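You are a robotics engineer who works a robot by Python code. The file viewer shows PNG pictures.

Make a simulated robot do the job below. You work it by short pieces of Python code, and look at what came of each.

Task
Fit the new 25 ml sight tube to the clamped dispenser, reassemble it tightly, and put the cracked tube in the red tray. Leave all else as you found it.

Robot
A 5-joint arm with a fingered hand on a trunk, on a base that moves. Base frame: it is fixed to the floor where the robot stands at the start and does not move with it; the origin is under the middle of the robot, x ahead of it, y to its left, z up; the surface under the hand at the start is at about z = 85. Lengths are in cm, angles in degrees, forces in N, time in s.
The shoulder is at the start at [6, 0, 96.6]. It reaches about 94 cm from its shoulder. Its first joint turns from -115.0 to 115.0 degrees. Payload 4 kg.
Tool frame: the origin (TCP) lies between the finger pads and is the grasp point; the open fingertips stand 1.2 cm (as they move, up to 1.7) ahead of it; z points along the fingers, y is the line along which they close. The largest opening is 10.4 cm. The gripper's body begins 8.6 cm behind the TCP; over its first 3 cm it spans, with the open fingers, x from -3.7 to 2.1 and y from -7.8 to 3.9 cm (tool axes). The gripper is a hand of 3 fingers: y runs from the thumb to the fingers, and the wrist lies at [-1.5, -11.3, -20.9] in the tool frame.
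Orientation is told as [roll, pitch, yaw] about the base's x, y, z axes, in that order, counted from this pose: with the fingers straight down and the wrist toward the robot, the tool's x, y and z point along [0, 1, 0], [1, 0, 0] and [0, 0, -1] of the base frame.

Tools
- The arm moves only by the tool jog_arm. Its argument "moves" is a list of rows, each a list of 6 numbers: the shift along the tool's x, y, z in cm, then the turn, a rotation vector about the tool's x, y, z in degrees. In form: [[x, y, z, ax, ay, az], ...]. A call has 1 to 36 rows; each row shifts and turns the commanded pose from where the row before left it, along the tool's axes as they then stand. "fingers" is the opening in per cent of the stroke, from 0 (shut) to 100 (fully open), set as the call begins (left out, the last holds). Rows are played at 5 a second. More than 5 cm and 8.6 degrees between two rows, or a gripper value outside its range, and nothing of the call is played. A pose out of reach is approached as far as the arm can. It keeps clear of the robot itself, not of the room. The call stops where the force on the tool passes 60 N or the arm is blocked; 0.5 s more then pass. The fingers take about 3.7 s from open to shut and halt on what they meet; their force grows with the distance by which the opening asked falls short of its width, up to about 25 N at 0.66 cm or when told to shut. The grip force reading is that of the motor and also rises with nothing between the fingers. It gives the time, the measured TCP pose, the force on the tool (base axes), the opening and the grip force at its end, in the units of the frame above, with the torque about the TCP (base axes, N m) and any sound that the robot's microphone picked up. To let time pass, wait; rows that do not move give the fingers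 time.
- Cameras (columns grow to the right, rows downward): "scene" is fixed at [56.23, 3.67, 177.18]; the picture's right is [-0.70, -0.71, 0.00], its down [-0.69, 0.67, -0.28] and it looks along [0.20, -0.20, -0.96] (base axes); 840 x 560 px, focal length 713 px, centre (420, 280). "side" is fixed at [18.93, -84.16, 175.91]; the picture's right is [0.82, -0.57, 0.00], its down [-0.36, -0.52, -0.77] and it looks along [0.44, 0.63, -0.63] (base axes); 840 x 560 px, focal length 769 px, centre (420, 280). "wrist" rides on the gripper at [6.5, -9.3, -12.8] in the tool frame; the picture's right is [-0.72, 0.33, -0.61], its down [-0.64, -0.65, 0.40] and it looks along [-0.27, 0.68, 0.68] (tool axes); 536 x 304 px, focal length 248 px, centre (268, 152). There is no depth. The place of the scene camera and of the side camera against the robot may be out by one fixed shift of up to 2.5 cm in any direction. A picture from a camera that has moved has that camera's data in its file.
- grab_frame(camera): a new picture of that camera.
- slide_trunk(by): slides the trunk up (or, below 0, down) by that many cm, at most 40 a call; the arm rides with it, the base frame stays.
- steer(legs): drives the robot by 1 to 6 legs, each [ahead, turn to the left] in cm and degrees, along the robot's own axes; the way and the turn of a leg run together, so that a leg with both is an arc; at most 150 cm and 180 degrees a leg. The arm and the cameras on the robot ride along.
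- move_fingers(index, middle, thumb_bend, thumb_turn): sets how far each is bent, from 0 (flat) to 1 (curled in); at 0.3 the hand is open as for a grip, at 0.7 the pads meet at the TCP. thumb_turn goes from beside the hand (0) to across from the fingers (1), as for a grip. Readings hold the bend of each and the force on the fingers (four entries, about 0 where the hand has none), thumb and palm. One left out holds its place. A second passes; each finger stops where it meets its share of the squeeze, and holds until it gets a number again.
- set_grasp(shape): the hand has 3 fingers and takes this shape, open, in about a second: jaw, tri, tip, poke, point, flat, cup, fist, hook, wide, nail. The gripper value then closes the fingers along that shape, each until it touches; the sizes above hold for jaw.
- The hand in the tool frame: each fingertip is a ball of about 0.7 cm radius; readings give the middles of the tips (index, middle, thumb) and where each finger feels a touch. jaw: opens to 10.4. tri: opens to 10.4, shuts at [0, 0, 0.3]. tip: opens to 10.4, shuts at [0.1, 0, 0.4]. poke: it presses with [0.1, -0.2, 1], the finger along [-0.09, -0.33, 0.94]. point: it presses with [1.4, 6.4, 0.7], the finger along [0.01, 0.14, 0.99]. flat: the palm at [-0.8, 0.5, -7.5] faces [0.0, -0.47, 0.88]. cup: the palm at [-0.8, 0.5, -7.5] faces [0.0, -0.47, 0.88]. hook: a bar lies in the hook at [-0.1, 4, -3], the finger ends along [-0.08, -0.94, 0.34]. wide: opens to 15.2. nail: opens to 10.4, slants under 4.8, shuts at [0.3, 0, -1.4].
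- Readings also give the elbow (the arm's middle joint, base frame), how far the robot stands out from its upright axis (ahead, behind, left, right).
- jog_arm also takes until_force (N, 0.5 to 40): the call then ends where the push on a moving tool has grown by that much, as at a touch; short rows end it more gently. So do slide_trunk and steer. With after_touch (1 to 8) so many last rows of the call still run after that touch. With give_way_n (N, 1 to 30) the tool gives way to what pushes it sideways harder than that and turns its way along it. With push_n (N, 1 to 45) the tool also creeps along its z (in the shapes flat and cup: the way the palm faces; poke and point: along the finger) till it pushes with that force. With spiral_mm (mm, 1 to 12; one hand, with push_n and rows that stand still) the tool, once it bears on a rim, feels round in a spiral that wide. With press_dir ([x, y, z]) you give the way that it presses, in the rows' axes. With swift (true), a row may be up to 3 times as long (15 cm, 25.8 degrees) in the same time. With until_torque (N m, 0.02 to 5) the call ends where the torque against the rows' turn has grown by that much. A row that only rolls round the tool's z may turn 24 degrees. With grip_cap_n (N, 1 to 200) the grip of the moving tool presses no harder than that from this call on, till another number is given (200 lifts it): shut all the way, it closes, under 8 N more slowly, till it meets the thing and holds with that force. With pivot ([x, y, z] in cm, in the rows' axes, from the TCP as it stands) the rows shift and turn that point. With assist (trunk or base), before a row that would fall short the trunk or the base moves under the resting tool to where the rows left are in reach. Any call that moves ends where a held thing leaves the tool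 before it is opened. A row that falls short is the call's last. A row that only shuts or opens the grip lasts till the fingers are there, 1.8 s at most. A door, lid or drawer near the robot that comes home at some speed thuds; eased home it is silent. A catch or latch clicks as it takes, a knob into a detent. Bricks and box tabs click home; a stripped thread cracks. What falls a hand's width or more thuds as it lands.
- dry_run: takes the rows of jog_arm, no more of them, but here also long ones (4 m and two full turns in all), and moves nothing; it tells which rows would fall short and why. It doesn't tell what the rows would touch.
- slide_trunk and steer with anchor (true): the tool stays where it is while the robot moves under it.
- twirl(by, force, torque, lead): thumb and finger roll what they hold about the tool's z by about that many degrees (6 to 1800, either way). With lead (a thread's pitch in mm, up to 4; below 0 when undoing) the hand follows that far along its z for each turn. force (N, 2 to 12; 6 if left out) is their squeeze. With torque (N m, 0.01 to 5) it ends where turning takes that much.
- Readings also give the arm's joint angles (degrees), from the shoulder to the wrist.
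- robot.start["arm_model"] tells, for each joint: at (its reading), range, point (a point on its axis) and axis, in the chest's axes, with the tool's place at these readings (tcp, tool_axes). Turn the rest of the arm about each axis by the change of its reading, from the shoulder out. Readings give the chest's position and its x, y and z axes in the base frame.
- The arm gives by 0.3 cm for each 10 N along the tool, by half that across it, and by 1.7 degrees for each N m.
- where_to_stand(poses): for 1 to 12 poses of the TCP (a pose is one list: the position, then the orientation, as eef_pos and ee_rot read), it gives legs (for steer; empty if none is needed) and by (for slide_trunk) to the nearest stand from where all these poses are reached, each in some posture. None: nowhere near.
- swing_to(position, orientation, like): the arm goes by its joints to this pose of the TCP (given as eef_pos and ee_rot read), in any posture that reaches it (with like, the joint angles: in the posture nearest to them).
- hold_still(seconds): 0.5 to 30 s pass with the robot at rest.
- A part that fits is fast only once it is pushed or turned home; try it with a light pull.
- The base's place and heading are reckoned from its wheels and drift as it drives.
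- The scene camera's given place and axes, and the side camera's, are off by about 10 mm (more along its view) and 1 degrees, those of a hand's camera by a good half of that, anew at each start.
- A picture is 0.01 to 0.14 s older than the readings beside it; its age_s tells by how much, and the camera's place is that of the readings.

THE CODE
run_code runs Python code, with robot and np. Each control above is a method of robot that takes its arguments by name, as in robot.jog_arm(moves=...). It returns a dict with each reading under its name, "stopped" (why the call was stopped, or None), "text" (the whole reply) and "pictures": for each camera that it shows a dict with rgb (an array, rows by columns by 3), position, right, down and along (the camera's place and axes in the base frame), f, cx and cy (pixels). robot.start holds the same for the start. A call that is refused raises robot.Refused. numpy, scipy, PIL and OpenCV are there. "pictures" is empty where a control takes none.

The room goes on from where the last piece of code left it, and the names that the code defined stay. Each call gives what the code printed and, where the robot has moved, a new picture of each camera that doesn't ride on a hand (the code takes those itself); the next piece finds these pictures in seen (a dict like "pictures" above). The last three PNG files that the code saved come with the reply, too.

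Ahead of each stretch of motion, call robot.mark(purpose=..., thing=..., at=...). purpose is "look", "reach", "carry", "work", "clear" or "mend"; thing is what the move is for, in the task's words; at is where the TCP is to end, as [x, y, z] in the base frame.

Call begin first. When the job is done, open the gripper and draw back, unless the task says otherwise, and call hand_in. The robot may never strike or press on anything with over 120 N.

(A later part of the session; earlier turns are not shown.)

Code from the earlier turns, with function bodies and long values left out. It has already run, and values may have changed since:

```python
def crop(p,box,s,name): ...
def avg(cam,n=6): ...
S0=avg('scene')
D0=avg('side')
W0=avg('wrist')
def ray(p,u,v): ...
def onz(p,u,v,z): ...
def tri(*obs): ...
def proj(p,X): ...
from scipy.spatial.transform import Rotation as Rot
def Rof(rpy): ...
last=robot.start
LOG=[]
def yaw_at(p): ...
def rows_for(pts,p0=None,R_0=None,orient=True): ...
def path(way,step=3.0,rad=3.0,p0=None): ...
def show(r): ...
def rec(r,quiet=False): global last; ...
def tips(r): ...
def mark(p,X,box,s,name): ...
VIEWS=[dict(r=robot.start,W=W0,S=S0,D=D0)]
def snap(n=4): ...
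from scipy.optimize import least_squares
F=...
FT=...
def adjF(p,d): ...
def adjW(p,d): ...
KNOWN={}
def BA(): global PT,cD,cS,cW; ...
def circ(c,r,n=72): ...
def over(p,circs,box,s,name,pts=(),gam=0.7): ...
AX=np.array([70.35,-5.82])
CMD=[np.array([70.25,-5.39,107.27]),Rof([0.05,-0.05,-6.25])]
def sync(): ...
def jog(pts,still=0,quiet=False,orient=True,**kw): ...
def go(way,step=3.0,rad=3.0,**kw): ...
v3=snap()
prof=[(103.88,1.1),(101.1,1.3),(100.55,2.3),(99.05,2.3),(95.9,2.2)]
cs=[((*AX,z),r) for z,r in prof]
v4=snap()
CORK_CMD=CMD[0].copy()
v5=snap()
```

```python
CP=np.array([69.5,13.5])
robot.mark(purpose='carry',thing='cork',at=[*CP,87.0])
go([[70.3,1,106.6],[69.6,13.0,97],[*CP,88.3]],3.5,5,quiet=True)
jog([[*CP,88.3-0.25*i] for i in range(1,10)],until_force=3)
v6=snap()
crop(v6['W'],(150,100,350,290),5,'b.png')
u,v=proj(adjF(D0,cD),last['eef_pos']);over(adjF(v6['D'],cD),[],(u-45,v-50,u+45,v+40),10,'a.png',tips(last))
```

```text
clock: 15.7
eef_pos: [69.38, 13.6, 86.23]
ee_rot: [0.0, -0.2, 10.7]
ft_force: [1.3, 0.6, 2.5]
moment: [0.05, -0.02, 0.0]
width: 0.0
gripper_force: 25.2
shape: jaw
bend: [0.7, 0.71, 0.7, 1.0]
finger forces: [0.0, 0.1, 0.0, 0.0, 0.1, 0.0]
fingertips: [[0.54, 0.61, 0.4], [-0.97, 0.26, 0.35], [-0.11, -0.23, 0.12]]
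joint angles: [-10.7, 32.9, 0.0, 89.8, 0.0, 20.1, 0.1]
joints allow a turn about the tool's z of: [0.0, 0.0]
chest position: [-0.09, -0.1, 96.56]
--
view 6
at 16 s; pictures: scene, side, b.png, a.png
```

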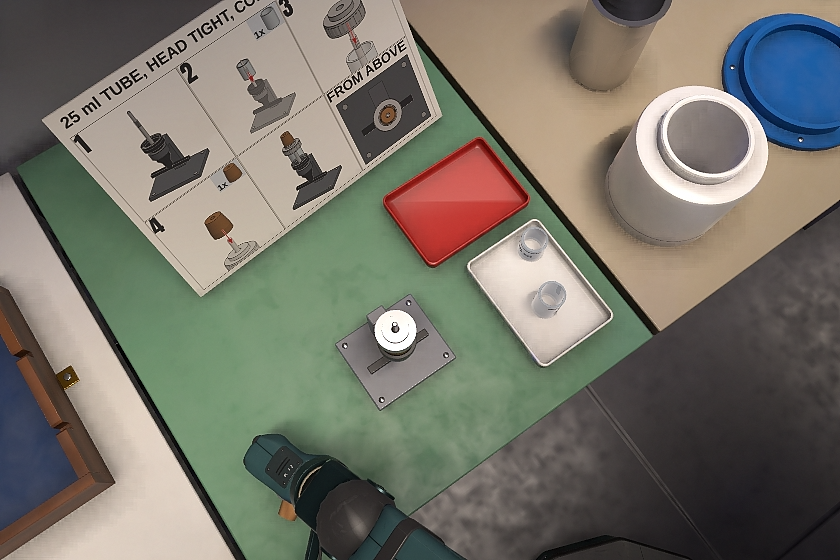

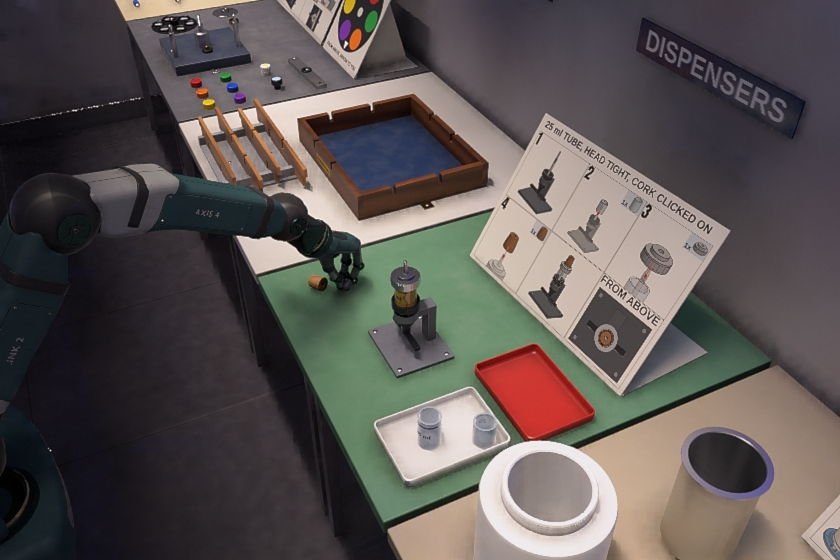

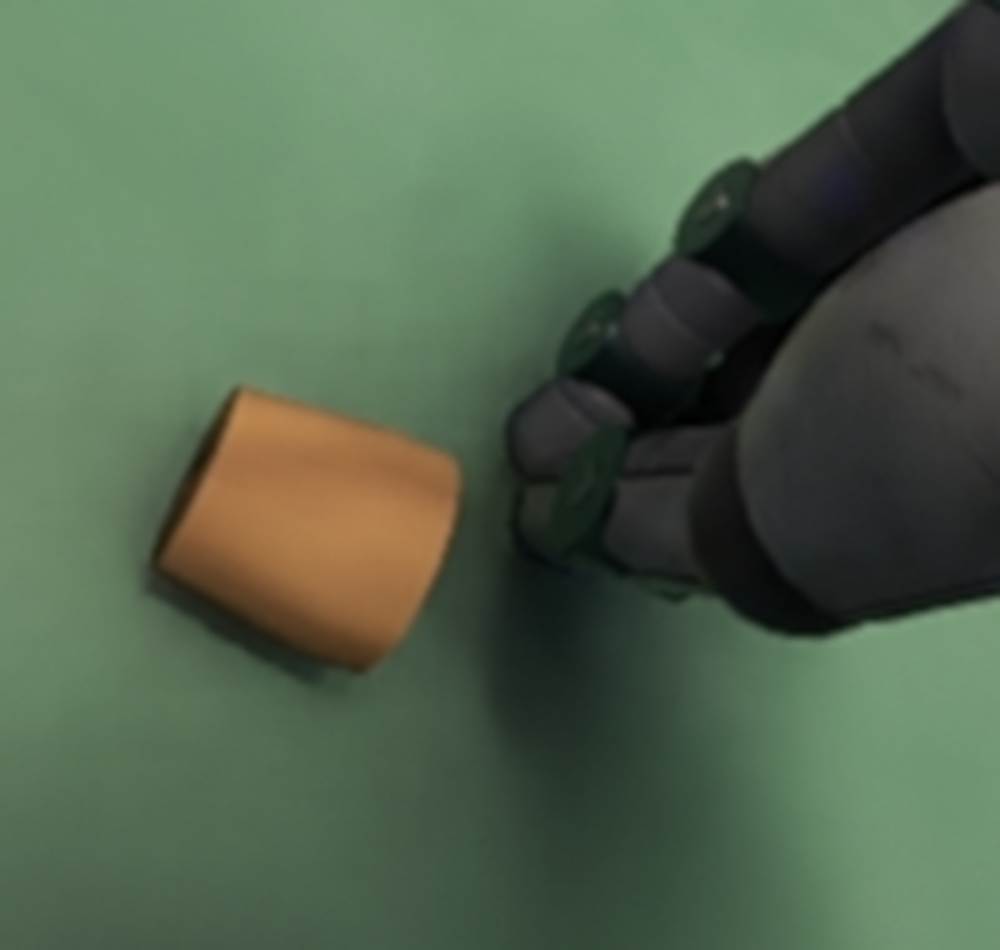

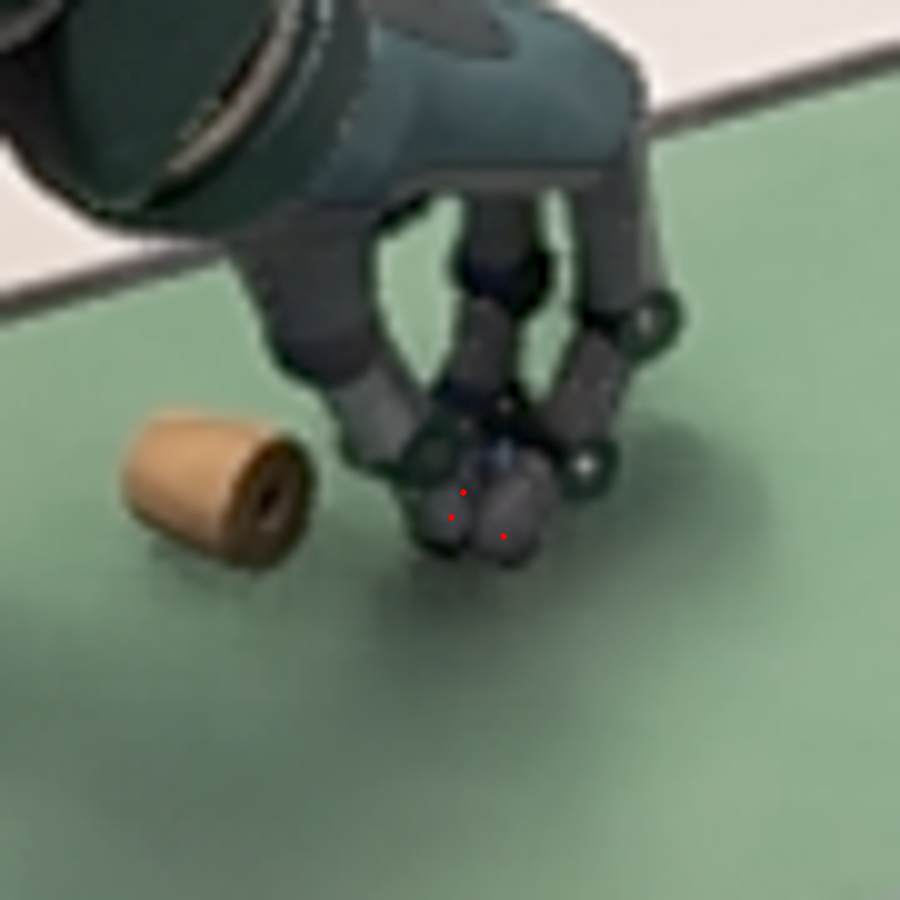

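```python
for l in LOG[-2:]:
    print(l['stopped']);print(l['text']);print()
v7=snap()
print(np.abs(v7['W']['rgb'].astype(int)-v6['W']['rgb']).max())
crop(v7['S'],(230,440,350,560),8,'a.png')
crop(v7['W'],(0,0,536,304),2.5,'b.png')
```

```text
stopped in row 10: the held thing left the tool; the commanded pose is now the measured one
clock: 12.5
eef_pos: [69.45, 13.19, 90.34]
ee_rot: [-0.1, -0.2, 10.6]
ft_force: [0.3, -0.3, -0.1]
moment: [0.0, 0.0, -0.01]
width: 0.24
gripper_force: 0.1
shape: jaw
bend: [0.67, 0.69, 0.71, 1.0]
finger forces: [0.1, 0.1, 0.0, 0.0, 0.0, 0.0]
fingertips: [[0.64, 1.07, 0.34], [-1.04, 0.84, 0.34], [-0.06, -0.61, 0.23]]
joint angles: [-10.4, 29.7, 0.0, 87.7, 0.0, 25.4, -0.2]
elbow: [25.3, 3.52, 124.13]
joints allow a turn about the tool's z of: [0.0, 0.0]
trunk travel left (down, up): [-47.9, 51.1]
robot x, y, heading: [0.05, -0.07, -0.0]
stands out: [74.5, 28.6, 32.6, 32.6]
chest position: [-0.1, -0.11, 96.56]
chest axes: [[1.0, 0.0, 0.0001], [0.0, 1.0, -0.0001], [-0.0001, 0.0001, 1.0]]
heard: thud
stopped in row 10: the held thing left the tool; the commanded pose is now the measured one

None
clock: 15.7
eef_pos: [69.38, 13.6, 86.23]
ee_rot: [0.0, -0.2, 10.7]
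ft_force: [1.3, 0.6, 2.5]
moment: [0.05, -0.02, 0.0]
width: 0.0
gripper_force: 25.2
shape: jaw
bend: [0.7, 0.71, 0.7, 1.0]
finger forces: [0.0, 0.1, 0.0, 0.0, 0.1, 0.0]
fingertips: [[0.54, 0.61, 0.4], [-0.97, 0.26, 0.35], [-0.11, -0.23, 0.12]]
joint angles: [-10.7, 32.9, 0.0, 89.8, 0.0, 20.1, 0.1]
elbow: [27.08, 3.98, 123.06]
joints allow a turn about the tool's z of: [0.0, 0.0]
trunk travel left (down, up): [-47.9, 51.1]
robot x, y, heading: [0.05, -0.07, -0.0]
stands out: [74.1, 28.6, 32.6, 32.6]
chest position: [-0.09, -0.1, 96.56]
chest axes: [[1.0, 0.0, 0.0001], [0.0, 1.0, -0.0002], [-0.0001, 0.0002, 1.0]]

view 7
10
at 16 s; pictures: a.png, b.png
```

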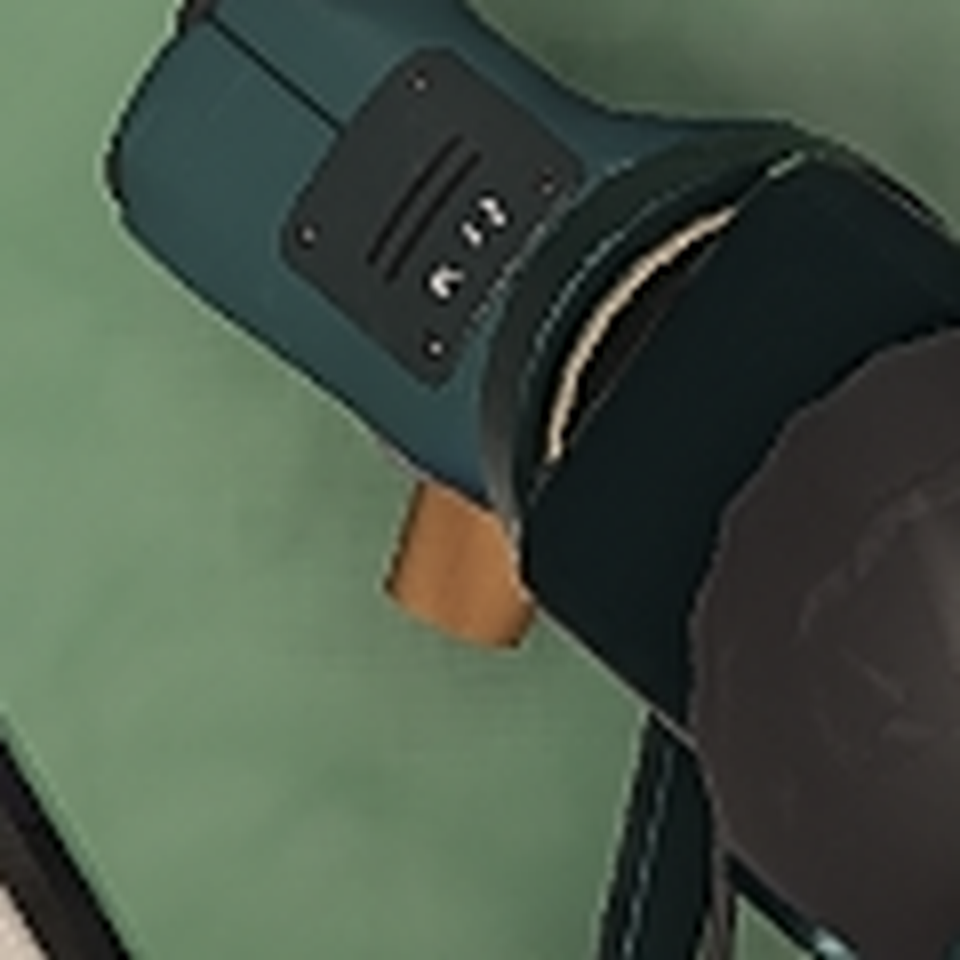

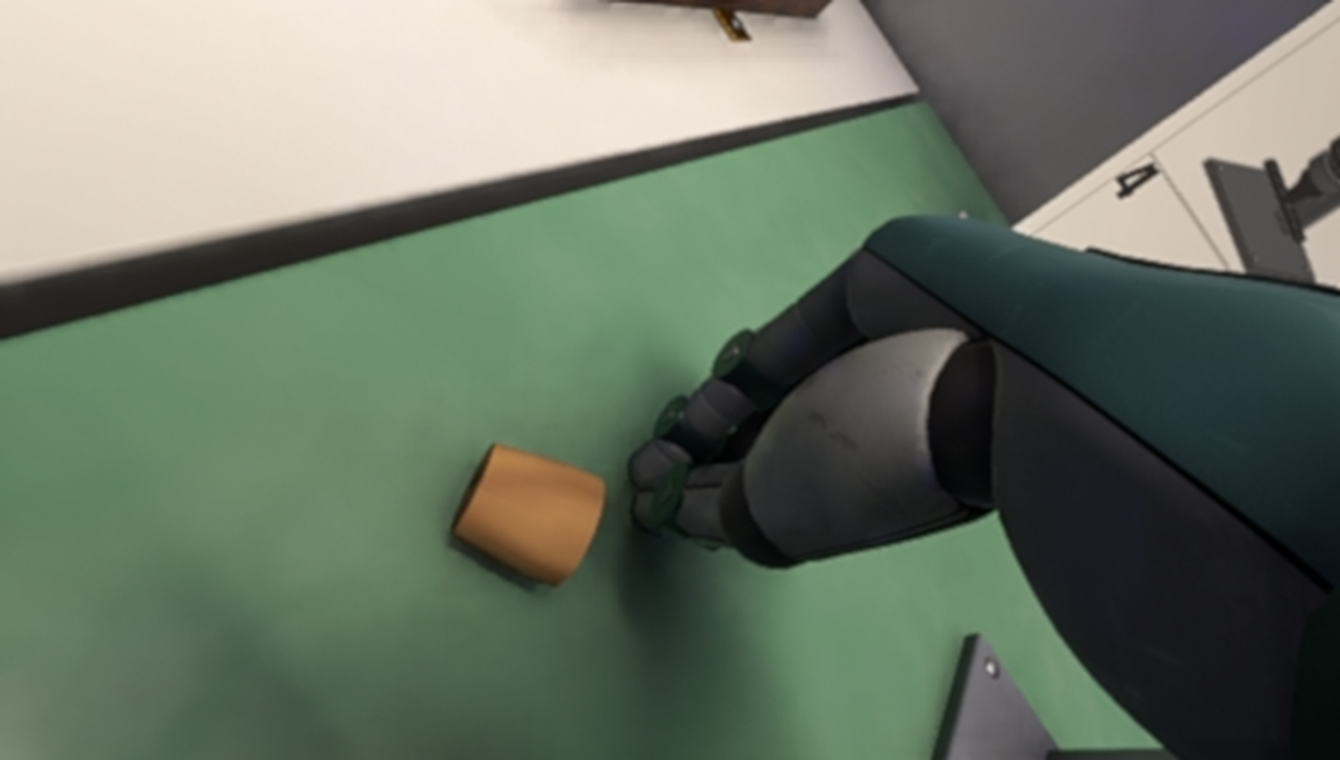

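```python
class Stop(Exception): pass
def ok(r):
    if r['stopped']:
        show(r);raise Stop(r['stopped'])
    return r
print('cork',tri((adjW(v6['W'],cW),150+315/5,100+520/5),(adjF(D0,cD),317.3,283.2)))
AX=np.array([70.36,-5.88])
robot.mark(purpose='reach',thing='head of the dispenser',at=[70.4,-5.95,100.2])
ok(go([[69.7,12.0,99],[70.2,3,107],[70.45,-5.9,106]],4.0,5,fingers=100,quiet=True))
rec(robot.set_grasp(shape='tip'))
v8=snap()
crop(v8['W'],(0,0,536,304),2.5,'b.png')
crop(v8['S'],(260,480,320,540),12,'a.png')
```

```text
cork (array([65.85, 16.19, 86.46]), [np.float64(0.01), np.float64(0.01)])
clock: 19.7
eef_pos: [70.24, -5.87, 106.03]
ee_rot: [-0.1, 0.1, -6.5]
ft_force: [-0.4, 0.2, -0.1]
moment: [-0.03, 0.02, 0.03]
width: 9.15
gripper_force: 0.0
shape: tip
bend: [0.31, 0.92, 0.35, 0.98]
finger forces: [0.0, 0.0, 0.0, 0.0, 0.0, 0.0]
fingertips: [[0.13, 5.74, 0.15], [-0.87, -0.27, -4.51], [-0.01, -5.88, 0.12]]
joint angles: [6.7, 24.7, 0.0, 69.5, 0.0, 48.9, -0.1]
chest position: [-0.09, -0.11, 96.56]
--
view 8
at 26 s; pictures: scene, side, b.png, a.png
```

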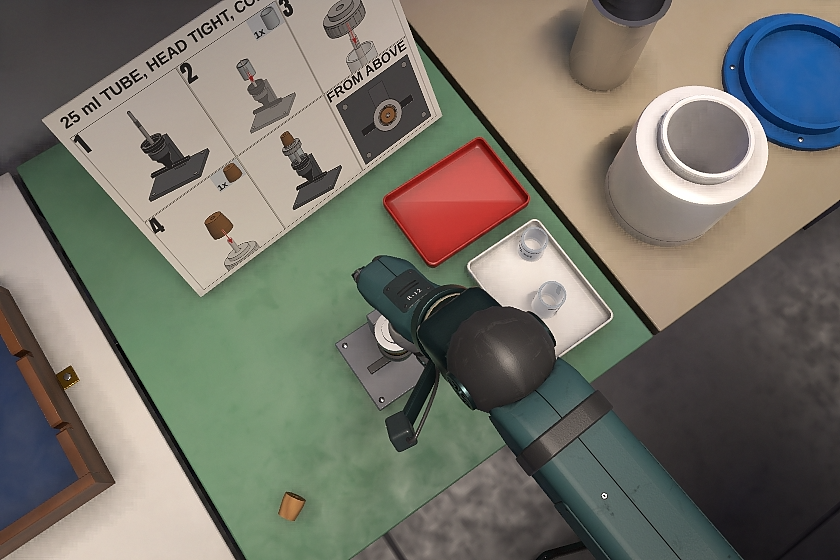

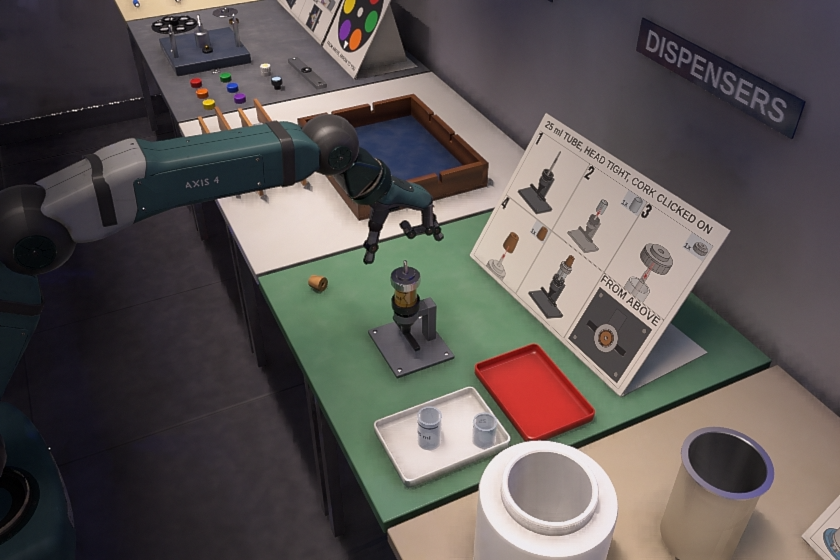

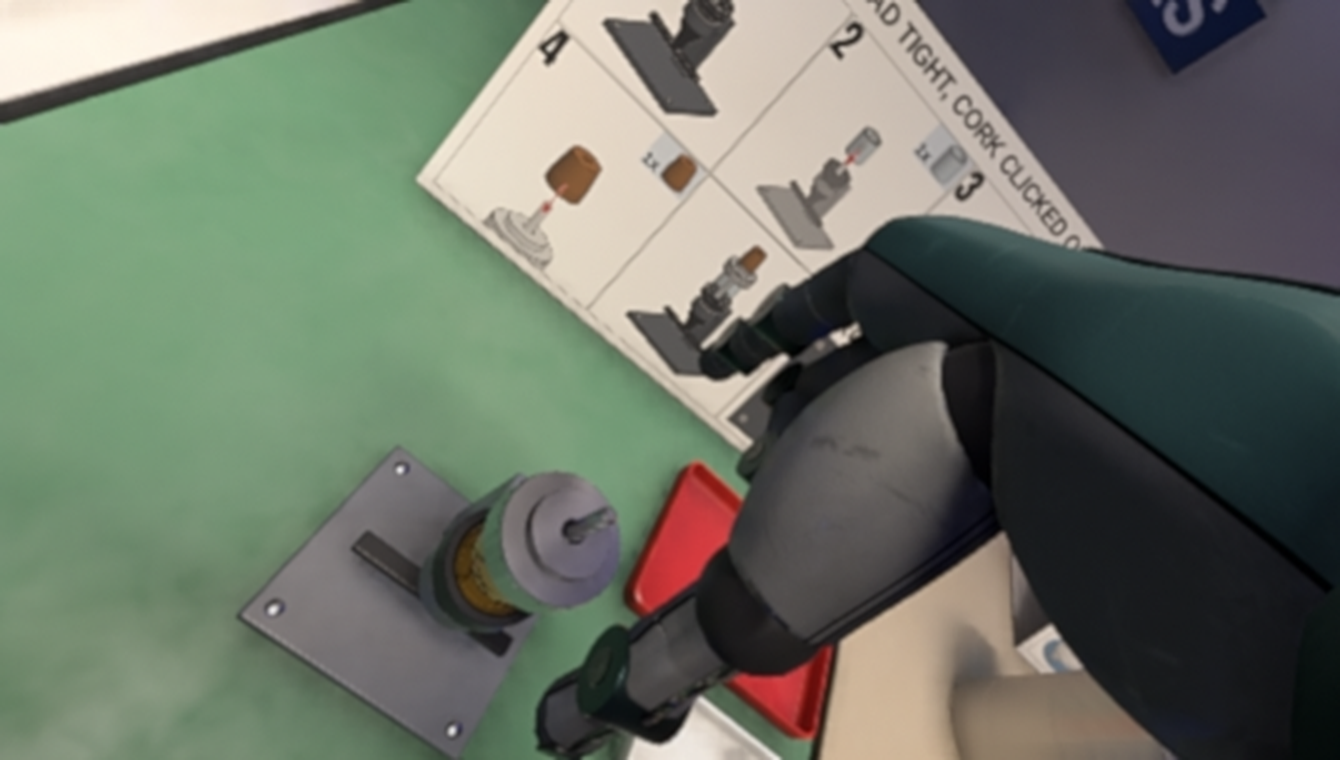

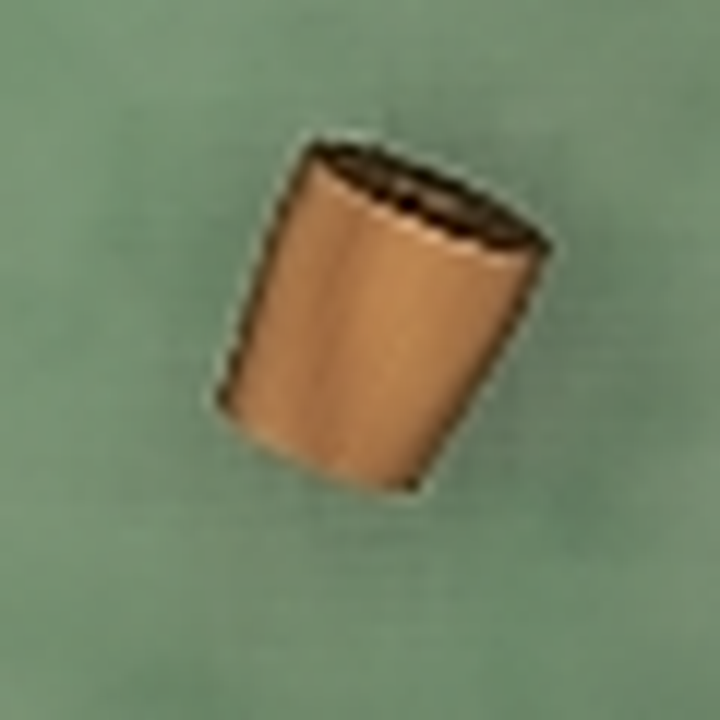

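```python
def corkblob(p,box):
    a=p['rgb'][box[1]:box[3],box[0]:box[2]].astype(float);m=(a[...,0]>a[...,1]*1.1)
    ys,xs=np.nonzero(m);return round(xs.mean()+box[0]+.5,2),round(ys.mean()+box[1]+.5,2),m.sum()
for p in (v6['D'],v7['D'],v8['D'],seen['side'],avg('side',1)): print(corkblob(p,(300,270,330,298)))
def blob(p,u,v,r=4):
    a=p['rgb'].astype(float).mean(2);x0,y0=int(u)-r,int(v)-r;w=a[y0:y0+2*r+1,x0:x0+2*r+1];w=np.abs(w-np.median(w));w=np.clip(w,0,25)*(w>8)
    yy,xx=np.mgrid[:2*r+1,:2*r+1];return (w*xx).sum()/w.sum()+x0+.5,(w*yy).sum()/w.sum()+y0+.5
F['cork'].append((3,190+723/8,130+507/8))
F['A'].append((8,274/2.5,608/2.5));F['B'].append((8,453/2.5,730/2.5));F['Dd']+= [(8,401/2.5,468/2.5),(7,991/2.5,666/2.5)];F['cbl'].append((8,416/2.5,179/2.5))
F['boss']=[(5,180+396/8,140+613/8),(8,574/2.5,531/2.5),('D',370+35.4,215+58.0)]
KNOWN['cork']=(np.array([70.37,-5.91,103.8]),np.array([.07,.07,1]))
BA()
prof=[(103.1,0.27),(101.0,1.4),(100.5,2.25),(99.05,2.25),(95.8,2.2)]
cs=[((*AX,z),r) for z,r in prof]
over(adjF(v8['D'],cD),cs,(380,245,435,330),12,'a.png')
over(adjW(v8['W'],cW),cs,(160,175,270,265),10,'b.png')
```

```text
(np.float64(317.61), np.float64(282.35), np.int64(203))
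(np.float64(317.61), np.float64(282.38), np.int64(203))
(np.float64(317.93), np.float64(282.67), np.int64(217))
(np.float64(317.89), np.float64(282.67), np.int64(218))
(np.float64(317.92), np.float64(282.7), np.int64(218))
tip 0 W 0 [-1.  -1.4]
tip 0 W 1 [-0.2 -0.6]
tip 0 W 2 [-1.5 -2. ]
tip 1 W 0 [0.8 0.8]
tip 1 W 1 [0.1 1.5]
tip 2 W 0 [-0.2  0.1]
tip 2 W 1 [0.6 0.1]
tip 0 D 1 [-0.2 -0.7]
tip 0 D 2 [1.5 0.1]
tip 1 D 1 [-1.2  0. ]
tip 1 D 2 [0.4 0.3]
[ 0.51  0.77 -0.62 -0.4   0.17  0.21] [ 0.08  1.61 -0.93  0.06 -0.06 -0.11] [-0.23  0.04 -0.31 -0.13  0.34  0.02]
cork [ 70.37  -5.85 103.82] [0.06 0.06 0.09]
A [67.72 -0.36 85.9 ] [0.1  0.09 0.12]
B [ 66.12 -10.21  85.9 ] [0.1  0.09 0.12]
C [ 74.45 -11.55  85.9 ] [0.12 0.11 0.12]
Dd [76.05 -1.72 85.89] [0.11 0.1  0.12]
cbl [94.14  7.46 85.64] [0.21 0.16 0.23]
ctr [106.12 -35.35 111.55] [0.23 0.16 0.21]
ctl [109.18   6.43 111.54] [0.25 0.16 0.25]
cbr [ 91.15 -34.32  85.55] [0.18 0.16 0.2 ]
short [ 68.5  -28.62  89.44] [0.11 0.1  0.15]
tall [ 61.8  -24.27  91.03] [0.09 0.08 0.15]
boss [ 70.44  -5.86 101.02] [0.08 0.07 0.12]
at 28 s; pictures: a.png, b.png
```

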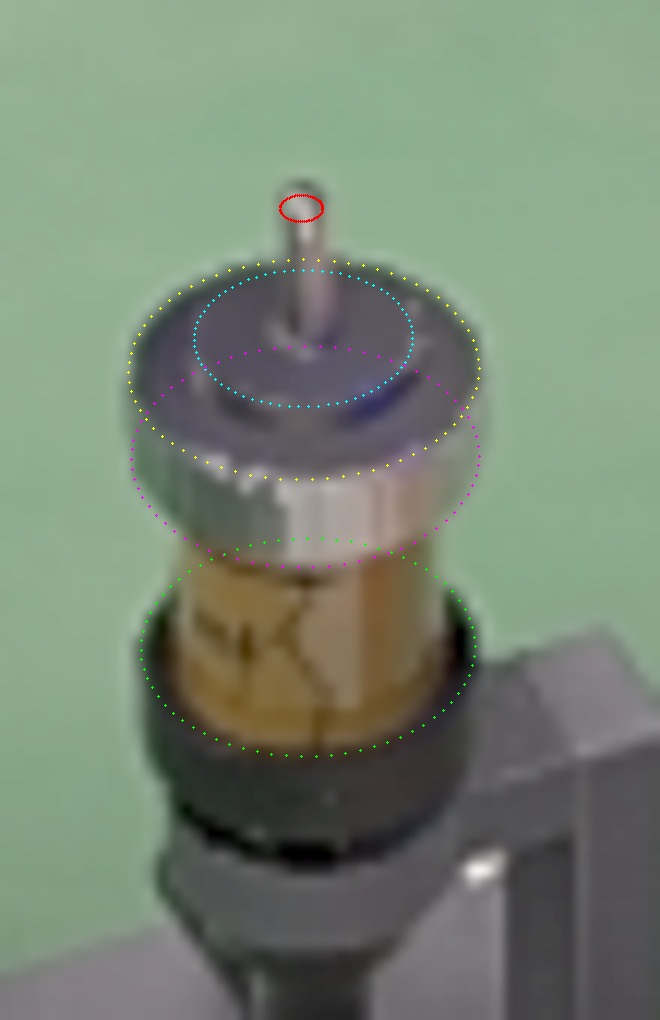

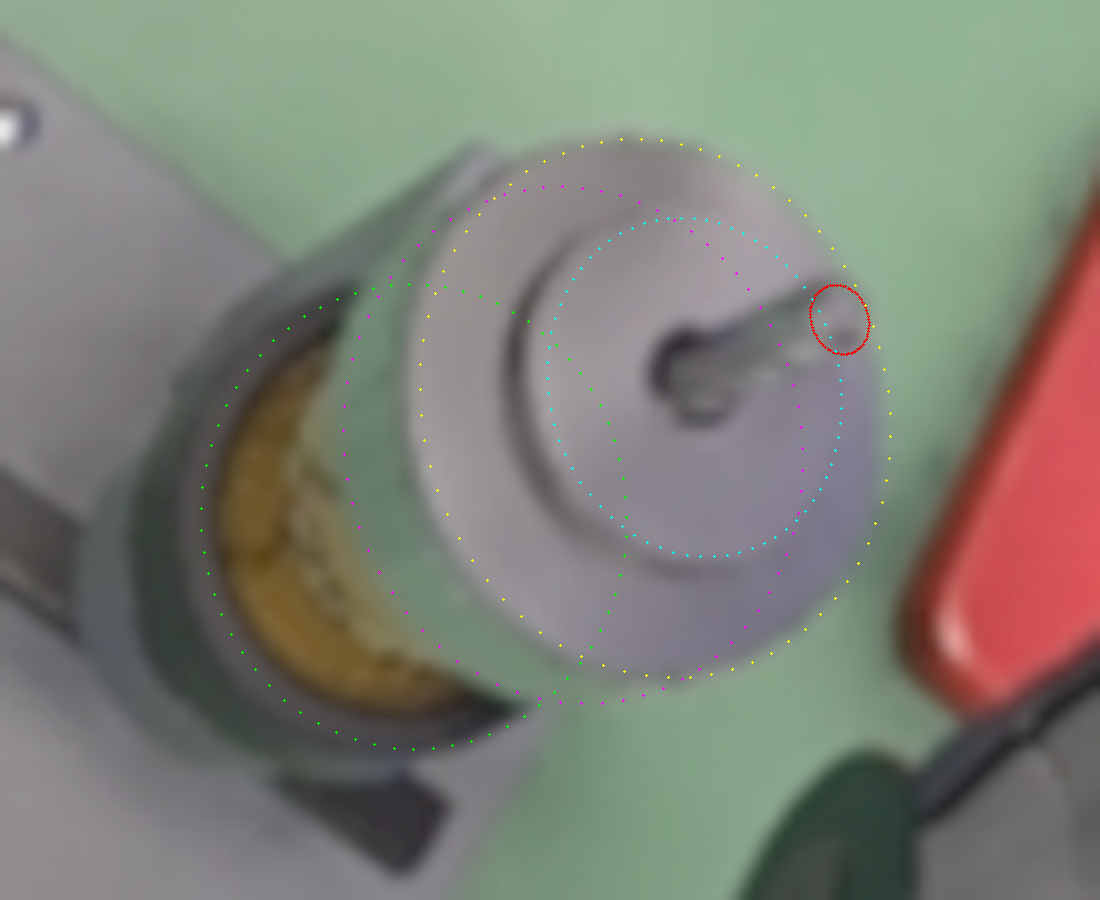

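```python
AX=np.array([70.38,-5.85])
sync();CMD[1]=Rof([0,0,yaw_at(CMD[0])])
ok(go([[70.38,-5.92,100.12]],1.5,fingers=58))
v9=snap(2)
over(adjF(v9['D'],cD),cs,(370,235,445,330),10,'a.png',tips(last))
over(adjW(v9['W'],cW),cs,(200,130,340,260),8,'b.png',tips(last))
print(tips(last).round(2))
```

```text
clock: 32.1
eef_pos: [70.5, -6.06, 100.09]
ee_rot: [-0.1, 0.1, -6.5]
ft_force: [0.8, -0.2, -0.4]
moment: [0.02, -0.01, -0.01]
width: 6.23
gripper_force: 0.1
shape: tip
bend: [0.46, 0.93, 0.46, 1.0]
finger forces: [0.0, 0.1, 0.1, 0.0, 0.0, 0.0]
fingertips: [[0.02, 3.7, 0.37], [-0.94, -0.31, -4.73], [0.01, -3.93, 0.26]]
joint angles: [6.7, 25.7, 0.0, 77.6, 0.0, 39.8, -0.1]
joints allow a turn about the tool's z of: [0.0, 0.0]
chest position: [-0.09, -0.11, 96.56]
--
view 9
[[ 74.18  -6.46  99.71]
 [ 70.09  -6.95 104.82]
 [ 66.6   -5.61  99.84]]
at 32 s; pictures: scene, side, a.png, b.png
```

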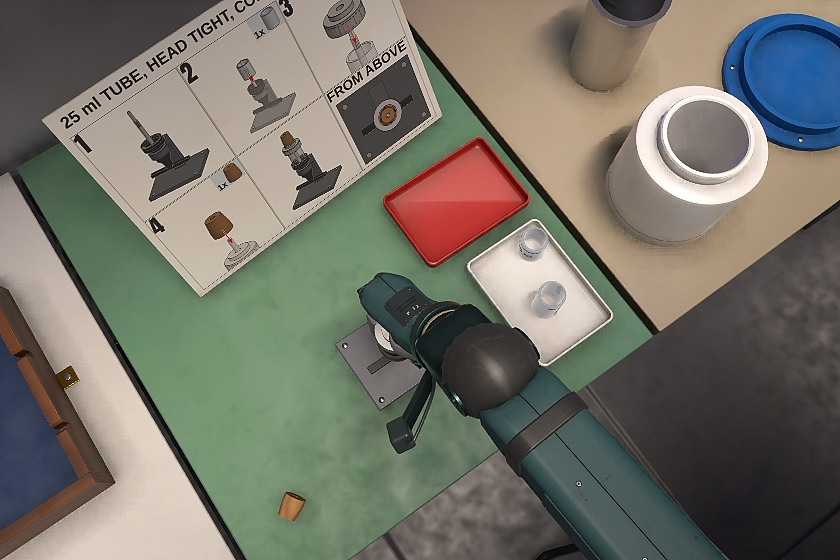

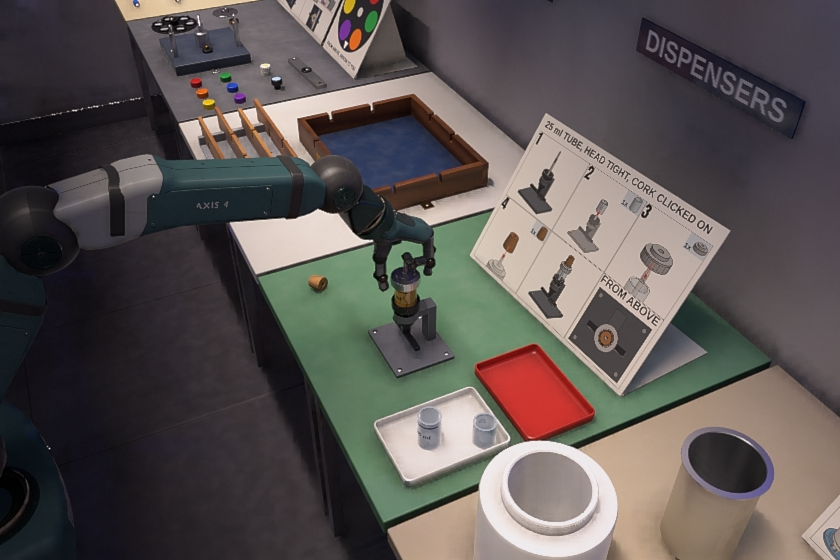

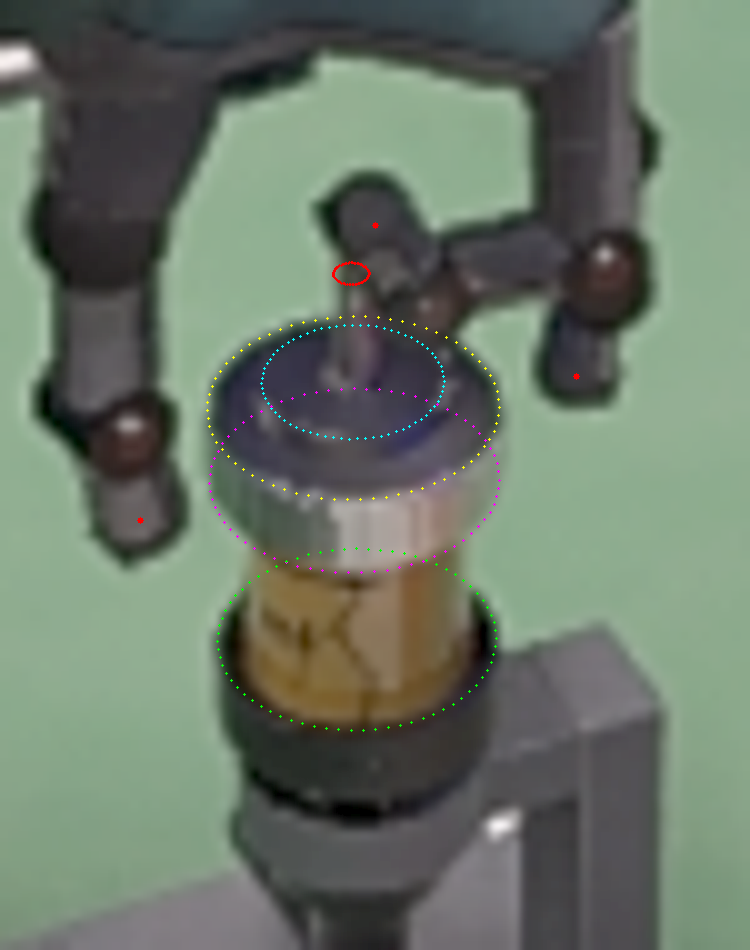

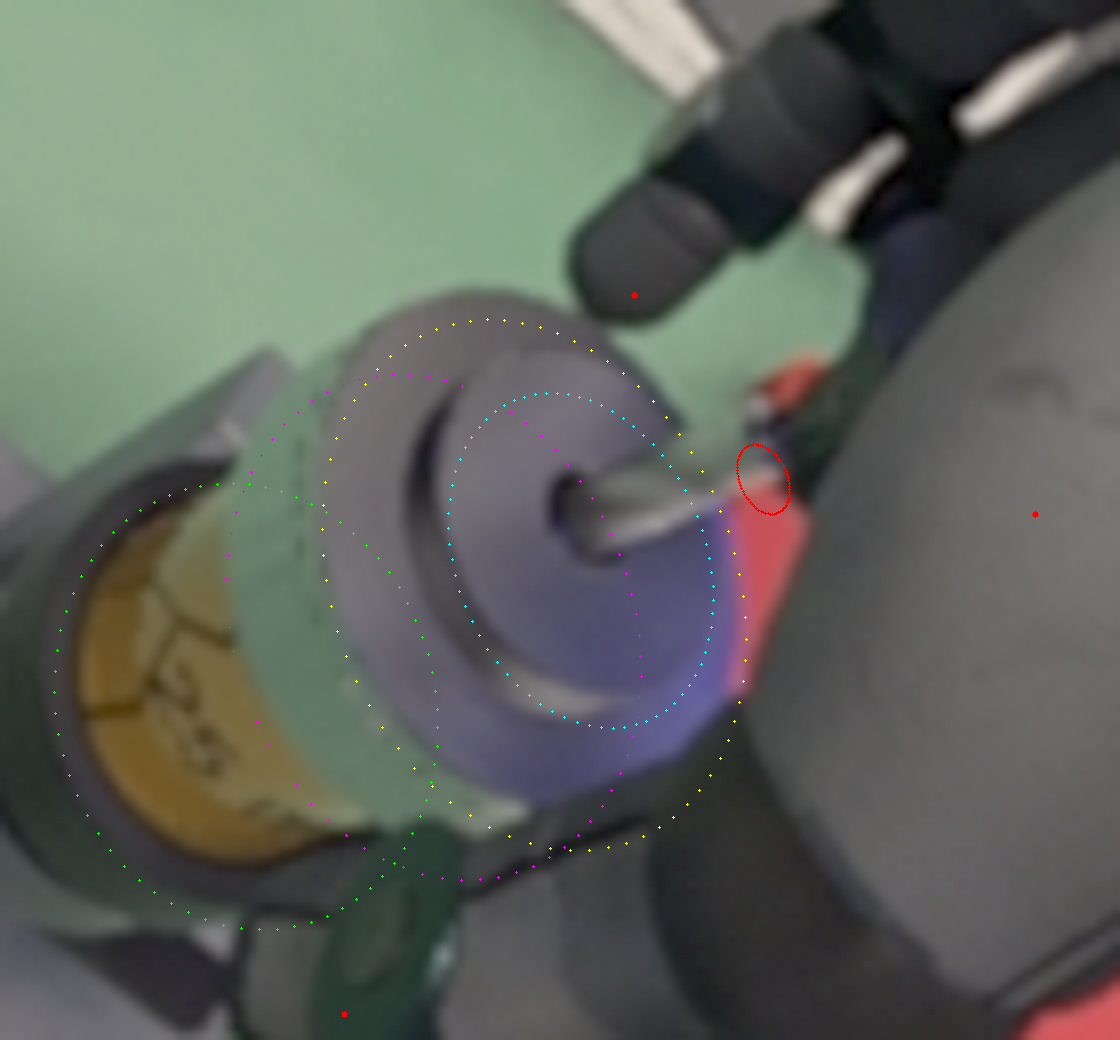

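```python
def camtool(v):
    R=Rof(v['r']['ee_rot']);p=v['W']
    return R.T@(p['position']-v['r']['eef_pos']),R.T@np.stack([p['right'],p['down'],p['along']],1)
for v in VIEWS: 
    a,b=camtool(v);print(a.round(2),b[:,2].round(4),b[:,0].round(4))
for i in range(3):
    w=robot.grab_frame(camera='wrist')['pictures']['wrist'];print(w['position'],w['along'],w['age_s'])
print(v9['W']['position'])
over(adjW(w,cW),cs,(200,130,340,260),8,'b.png',tips(last))
```

```text
[  6.41  -9.24 -12.82] [-0.2705  0.6827  0.6786] [-0.7187  0.3259 -0.6143]
[  6.53  -9.12 -12.75] [-0.2709  0.6826  0.6788] [-0.7174  0.3271 -0.6151]
[  6.41  -9.31 -12.85] [-0.2679  0.6834  0.679 ] [-0.7205  0.3258 -0.6122]
[  6.45  -9.23 -12.93] [-0.266   0.6825  0.6808] [-0.7207  0.3282 -0.6108]
[  6.48  -9.23 -12.92] [-0.2675  0.6824  0.6803] [-0.72    0.3276 -0.6118]
[  6.55  -9.16 -12.84] [-0.2659  0.6822  0.681 ] [-0.7206  0.3285 -0.6106]
[  6.47  -9.33 -12.74] [-0.2697  0.6835  0.6783] [-0.7195  0.3251 -0.6137]
[  6.47  -9.33 -12.74] [-0.2697  0.6835  0.6783] [-0.7195  0.3251 -0.6137]
[  6.44  -9.29 -12.85] [-0.2693  0.6829  0.6791] [-0.7205  0.3251 -0.6126]
[  6.68  -9.08 -12.94] [-0.2692  0.6831  0.679 ] [-0.7204  0.3252 -0.6127]
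[ 62.26   1.62 113.03] [ 0.6469 -0.3458 -0.6797] 0.038
[ 62.26   1.62 113.03] [ 0.6469 -0.3458 -0.6797] 0.038
[ 62.26   1.62 113.03] [ 0.6469 -0.3458 -0.6797] 0.038
[ 62.26   1.62 113.03]
at 32 s; pictures: b.png
```

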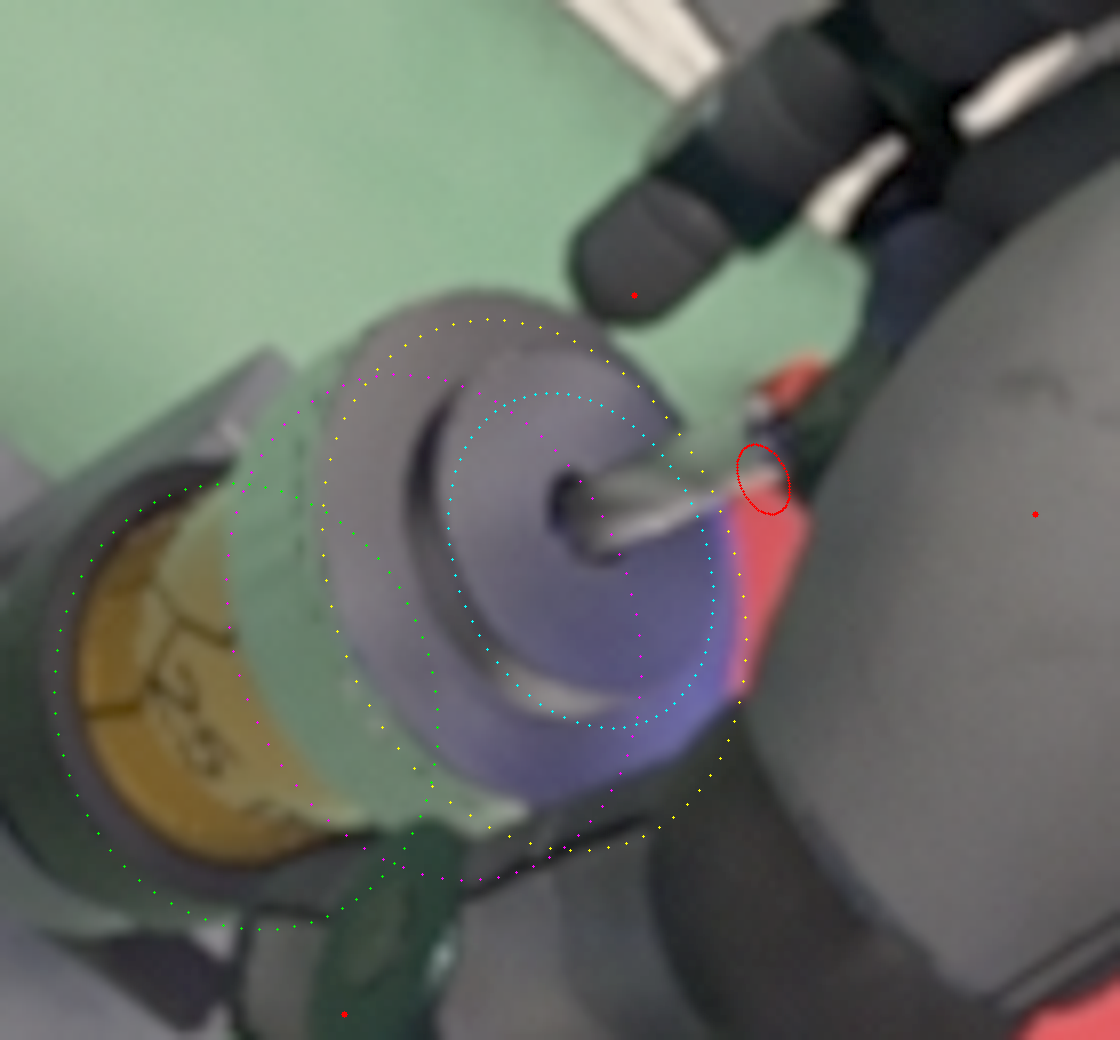

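```python
ct=[camtool(v) for i,v in enumerate(VIEWS) if i not in (4,7)]
CT=np.mean([c[0] for c in ct],0);U,_,Vt=np.linalg.svd(np.mean([c[1] for c in ct],0));CR=U@Vt
print(CT)
def vpose(v):
    p=v['W'];C=np.stack([p['right'],p['down'],p['along']],1);R2=C@CR.T;R1=Rof(v['r']['ee_rot'])
    U,_,Vt=np.linalg.svd(R1+R2);R=U@Vt
    return (np.array(v['r']['eef_pos'])+p['position']-R@CT)/2,R
def TW(v=None,d=None):
    q=dict(position=CT.copy(),right=CR[:,0],down=CR[:,1],along=CR[:,2],f=W0['f'],cx=W0['cx'],cy=W0['cy'])
    if v is not None:q['rgb']=v['W']['rgb']
    return adjW(q,cW if d is None else d)
def BW(v,d=None,e=np.zeros(6)):
    q=TW(v,d);p,R=vpose(v);p=p+e[:3];R=Rot.from_rotvec(e[3:],degrees=True).as_matrix()@R
    q['position']=p+R@q['position']
    for k in('right','down','along'):q[k]=R@q[k]
    return q
F['boss'].append((9,200+590/8,130+516/8))
FT+=[(3,'W',0,190+634/8,130+304/8),(9,'W',0,200+630/8,130+266/8),(3,'D',1,370+52.5,225+39.8),(9,'D',0,370+57.8,235+36.8),(6,'D',1,*(np.array(proj(adjF(D0,cD),v6['r']['eef_pos']))*0+[344.3,286.0]))]
FT.pop()
def BA():
    global cS,cD,cW,PT,VE
    names=list(F);vs=sorted({c for n in F for c,_,_ in F[n] if isinstance(c,int)}|{f[0] for f in FT})
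    def ve(c,x):i=vs.index(c);return x[21+6*i:27+6*i]
    def cam(c,x):
        if c=='S':return adjF(S0,x[0:6]+np.r_[x[18:21],0,0,0])
        if c=='D':return adjF(D0,x[6:12]+np.r_[x[18:21],0,0,0])
        return BW(VIEWS[c],x[12:18],ve(c,x))
    n0=21+6*len(vs)
    x0=np.r_[np.zeros(n0),np.concatenate([tri(*[(cam(c,np.zeros(n0)),u,v) for c,u,v in F[n]])[0] for n in names])]
    def res(x,v=False):
        r=[x[0:3]/1.,x[3:6]/.8,x[6:9]/1.,x[9:12]/.8,x[12:15]/.5,x[15:18]/.5,x[18:21]/1.3,(x[21:n0].reshape(-1,6)/[.05,.05,.05,.06,.06,.06]).ravel()]
        cams={c:cam(c,x) for c in ['S','D']+vs}
        for i,n in enumerate(names):
            X=x[n0+3*i:n0+3*i+3]
            for c,u,w in F[n]:
                e=proj(cams[c],X)-[u,w];r.append(e/0.4)
                if v and np.abs(e).max()>0.7:print(n,c,e.round(1))
            if n in KNOWN: r.append((X-KNOWN[n][0])/KNOWN[n][1])
        for vi,c,t,u,w in FT:
            ft=np.array(VIEWS[vi]['r']['fingertips'][t]);p,R=vpose(VIEWS[vi])
            e=(proj(TW(None,x[12:18]),ft) if c=='W' else proj(cams[c],p+ve(vi,x)[:3]+R@ft))-[u,w];r.append(e/(2. if t==2 else .6))
            if v:print('tip',vi,c,t,e.round(1))
        zs=np.array([x[n0+3*names.index(n)+2] for n in('A','B','C','Dd')]);r.append((zs-zs.mean())/0.03)
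        g=lambda n:x[n0+3*names.index(n):n0+3*names.index(n)+3]
        r.append((g('cork')-g('boss'))[:2]/0.02)
        return np.concatenate(r)
    s=least_squares(res,x0,loss='soft_l1');x=s.x;res(x,True)
    sd=np.sqrt(np.diag(np.linalg.inv(s.jac.T@s.jac)))
    cS=x[0:6]+np.r_[x[18:21],0,0,0];cD=x[6:12]+np.r_[x[18:21],0,0,0];cW=x[12:18]
    print(cS.round(2),cD.round(2),cW.round(2))
    PT={n:x[n0+3*i:n0+3*i+3] for i,n in enumerate(names)};VE={c:ve(c,x) for c in vs}
    for i,n in enumerate(names):print(n,PT[n].round(2),sd[n0+3*i:n0+3*i+3].round(2))
    for c in vs:print(c,(vpose(VIEWS[c])[0]+VE[c][:3]).round(2),VE[c].round(2))
BA()
p,R=vpose(v9);print('boss in tool',R.T@(PT['boss']-p-VE[9][:3]))
```

```text
[  6.4924633   -9.21999482 -12.83829647]
tip 0 W 0 [-0.4 -1. ]
tip 0 W 1 [ 0.4 -0.3]
tip 0 W 2 [-0.  -1.9]
tip 1 W 0 [ 0.3 -0.4]
tip 1 W 1 [-0.5  0.3]
tip 2 W 0 [-0.1  0.4]
tip 2 W 1 [0.7 0.5]
tip 0 D 1 [ 0.1 -0.2]
tip 0 D 2 [1.7 0.4]
tip 1 D 1 [-0.8 -0.2]
tip 1 D 2 [ 0.8 -0. ]
tip 3 W 0 [-0.6  0.3]
tip 9 W 0 [ 0.1 -0.2]
tip 3 D 1 [-0.1  0.3]
tip 9 D 0 [-0.1  0.3]
[ 0.43  0.82 -0.73 -0.45  0.1   0.18] [-0.07  1.61 -1.11  0.06 -0.2  -0.08] [-0.25  0.12 -0.34 -0.06  0.46  0.07]
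cork [ 70.37  -5.87 103.78] [0.04 0.04 0.07]
A [67.72 -0.39 85.92] [0.08 0.07 0.09]
B [ 66.12 -10.23  85.92] [0.08 0.07 0.09]
C [ 74.45 -11.58  85.92] [0.1  0.08 0.09]
Dd [76.06 -1.75 85.91] [0.09 0.08 0.08]
cbl [94.1   7.4  85.74] [0.17 0.13 0.18]
ctr [105.95 -35.39 111.71] [0.19 0.12 0.17]
ctl [109.06   6.4  111.65] [0.2  0.14 0.19]
cbr [ 91.13 -34.33  85.64] [0.15 0.12 0.15]
short [ 68.5  -28.62  89.45] [0.09 0.08 0.11]
tall [ 61.81 -24.27  91.  ] [0.07 0.08 0.11]
boss [ 70.38  -5.87 101.1 ] [0.05 0.04 0.08]
0 [ 58.07 -34.27 101.97] [-0.   -0.06 -0.01 -0.01  0.   -0.  ]
1 [ 66.14 -14.7  110.13] [ 0.    0.04 -0.02  0.01  0.02  0.01]
2 [ 70.23  -5.46 107.23] [-0.02  0.    0.01  0.02 -0.   -0.01]
3 [ 70.23  -5.65 102.67] [ 0.03  0.05 -0.   -0.    0.    0.  ]
5 [ 70.31  -5.68 106.51] [ 0.    0.06 -0.02  0.01 -0.    0.  ]
7 [69.33 13.56 86.21] [ 0.   -0.02  0.03 -0.01 -0.   -0.  ]
8 [ 70.23  -5.97 106.04] [ 0.03 -0.08  0.01 -0.02 -0.02 -0.01]
9 [ 70.52  -6.02 100.14] [-0.06 -0.04 -0.    0.   -0.    0.  ]
boss in tool [ 0.12911665 -0.16638157 -0.96296061]
at 32 s; pictures: none, as the robot has not moved
```

```python
robot.mark(purpose='work',thing='head of the dispenser',at=[70.45,-6.0,100.6])
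rec(robot.twirl(by=-360,force=8,lead=-2))
v10=snap(2)
over(adjF(v10['D'],cD),cs,(370,235,445,330),10,'a.png',tips(last))
over(BW(v10),cs,(200,130,340,260),8,'b.png',tips(last))
```

```text
clock: 34.3
eef_pos: [70.53, -6.04, 100.04]
ee_rot: [-0.1, 0.1, -6.5]
ft_force: [1.5, -0.6, 0.3]
mean force: [1.06, -0.68, -0.12]
moment: [0.01, 0.0, 0.08]
width: 3.92
gripper_force: 7.8
shape: tip
bend: [0.55, 0.99, 0.54, 1.0]
finger forces: [7.7, 0.0, 0.0, 0.0, 6.9, 0.1]
fingertips: [[-0.03, 2.61, 0.48], [-0.97, -0.34, -5.61], [0.01, -3.03, 0.3]]
touch: [[0.03, 2.15, 0.36], -, [0.17, -2.37, 0.25]]
joint angles: [6.7, 25.7, 0.0, 77.6, 0.0, 39.8, -0.1]
chest position: [-0.07, -0.12, 96.56]
fingers rolled: 0.0
strokes: 0
stopped: the wrist has no room to roll
--
view 10
at 34 s; pictures: scene, side, a.png, b.png
```

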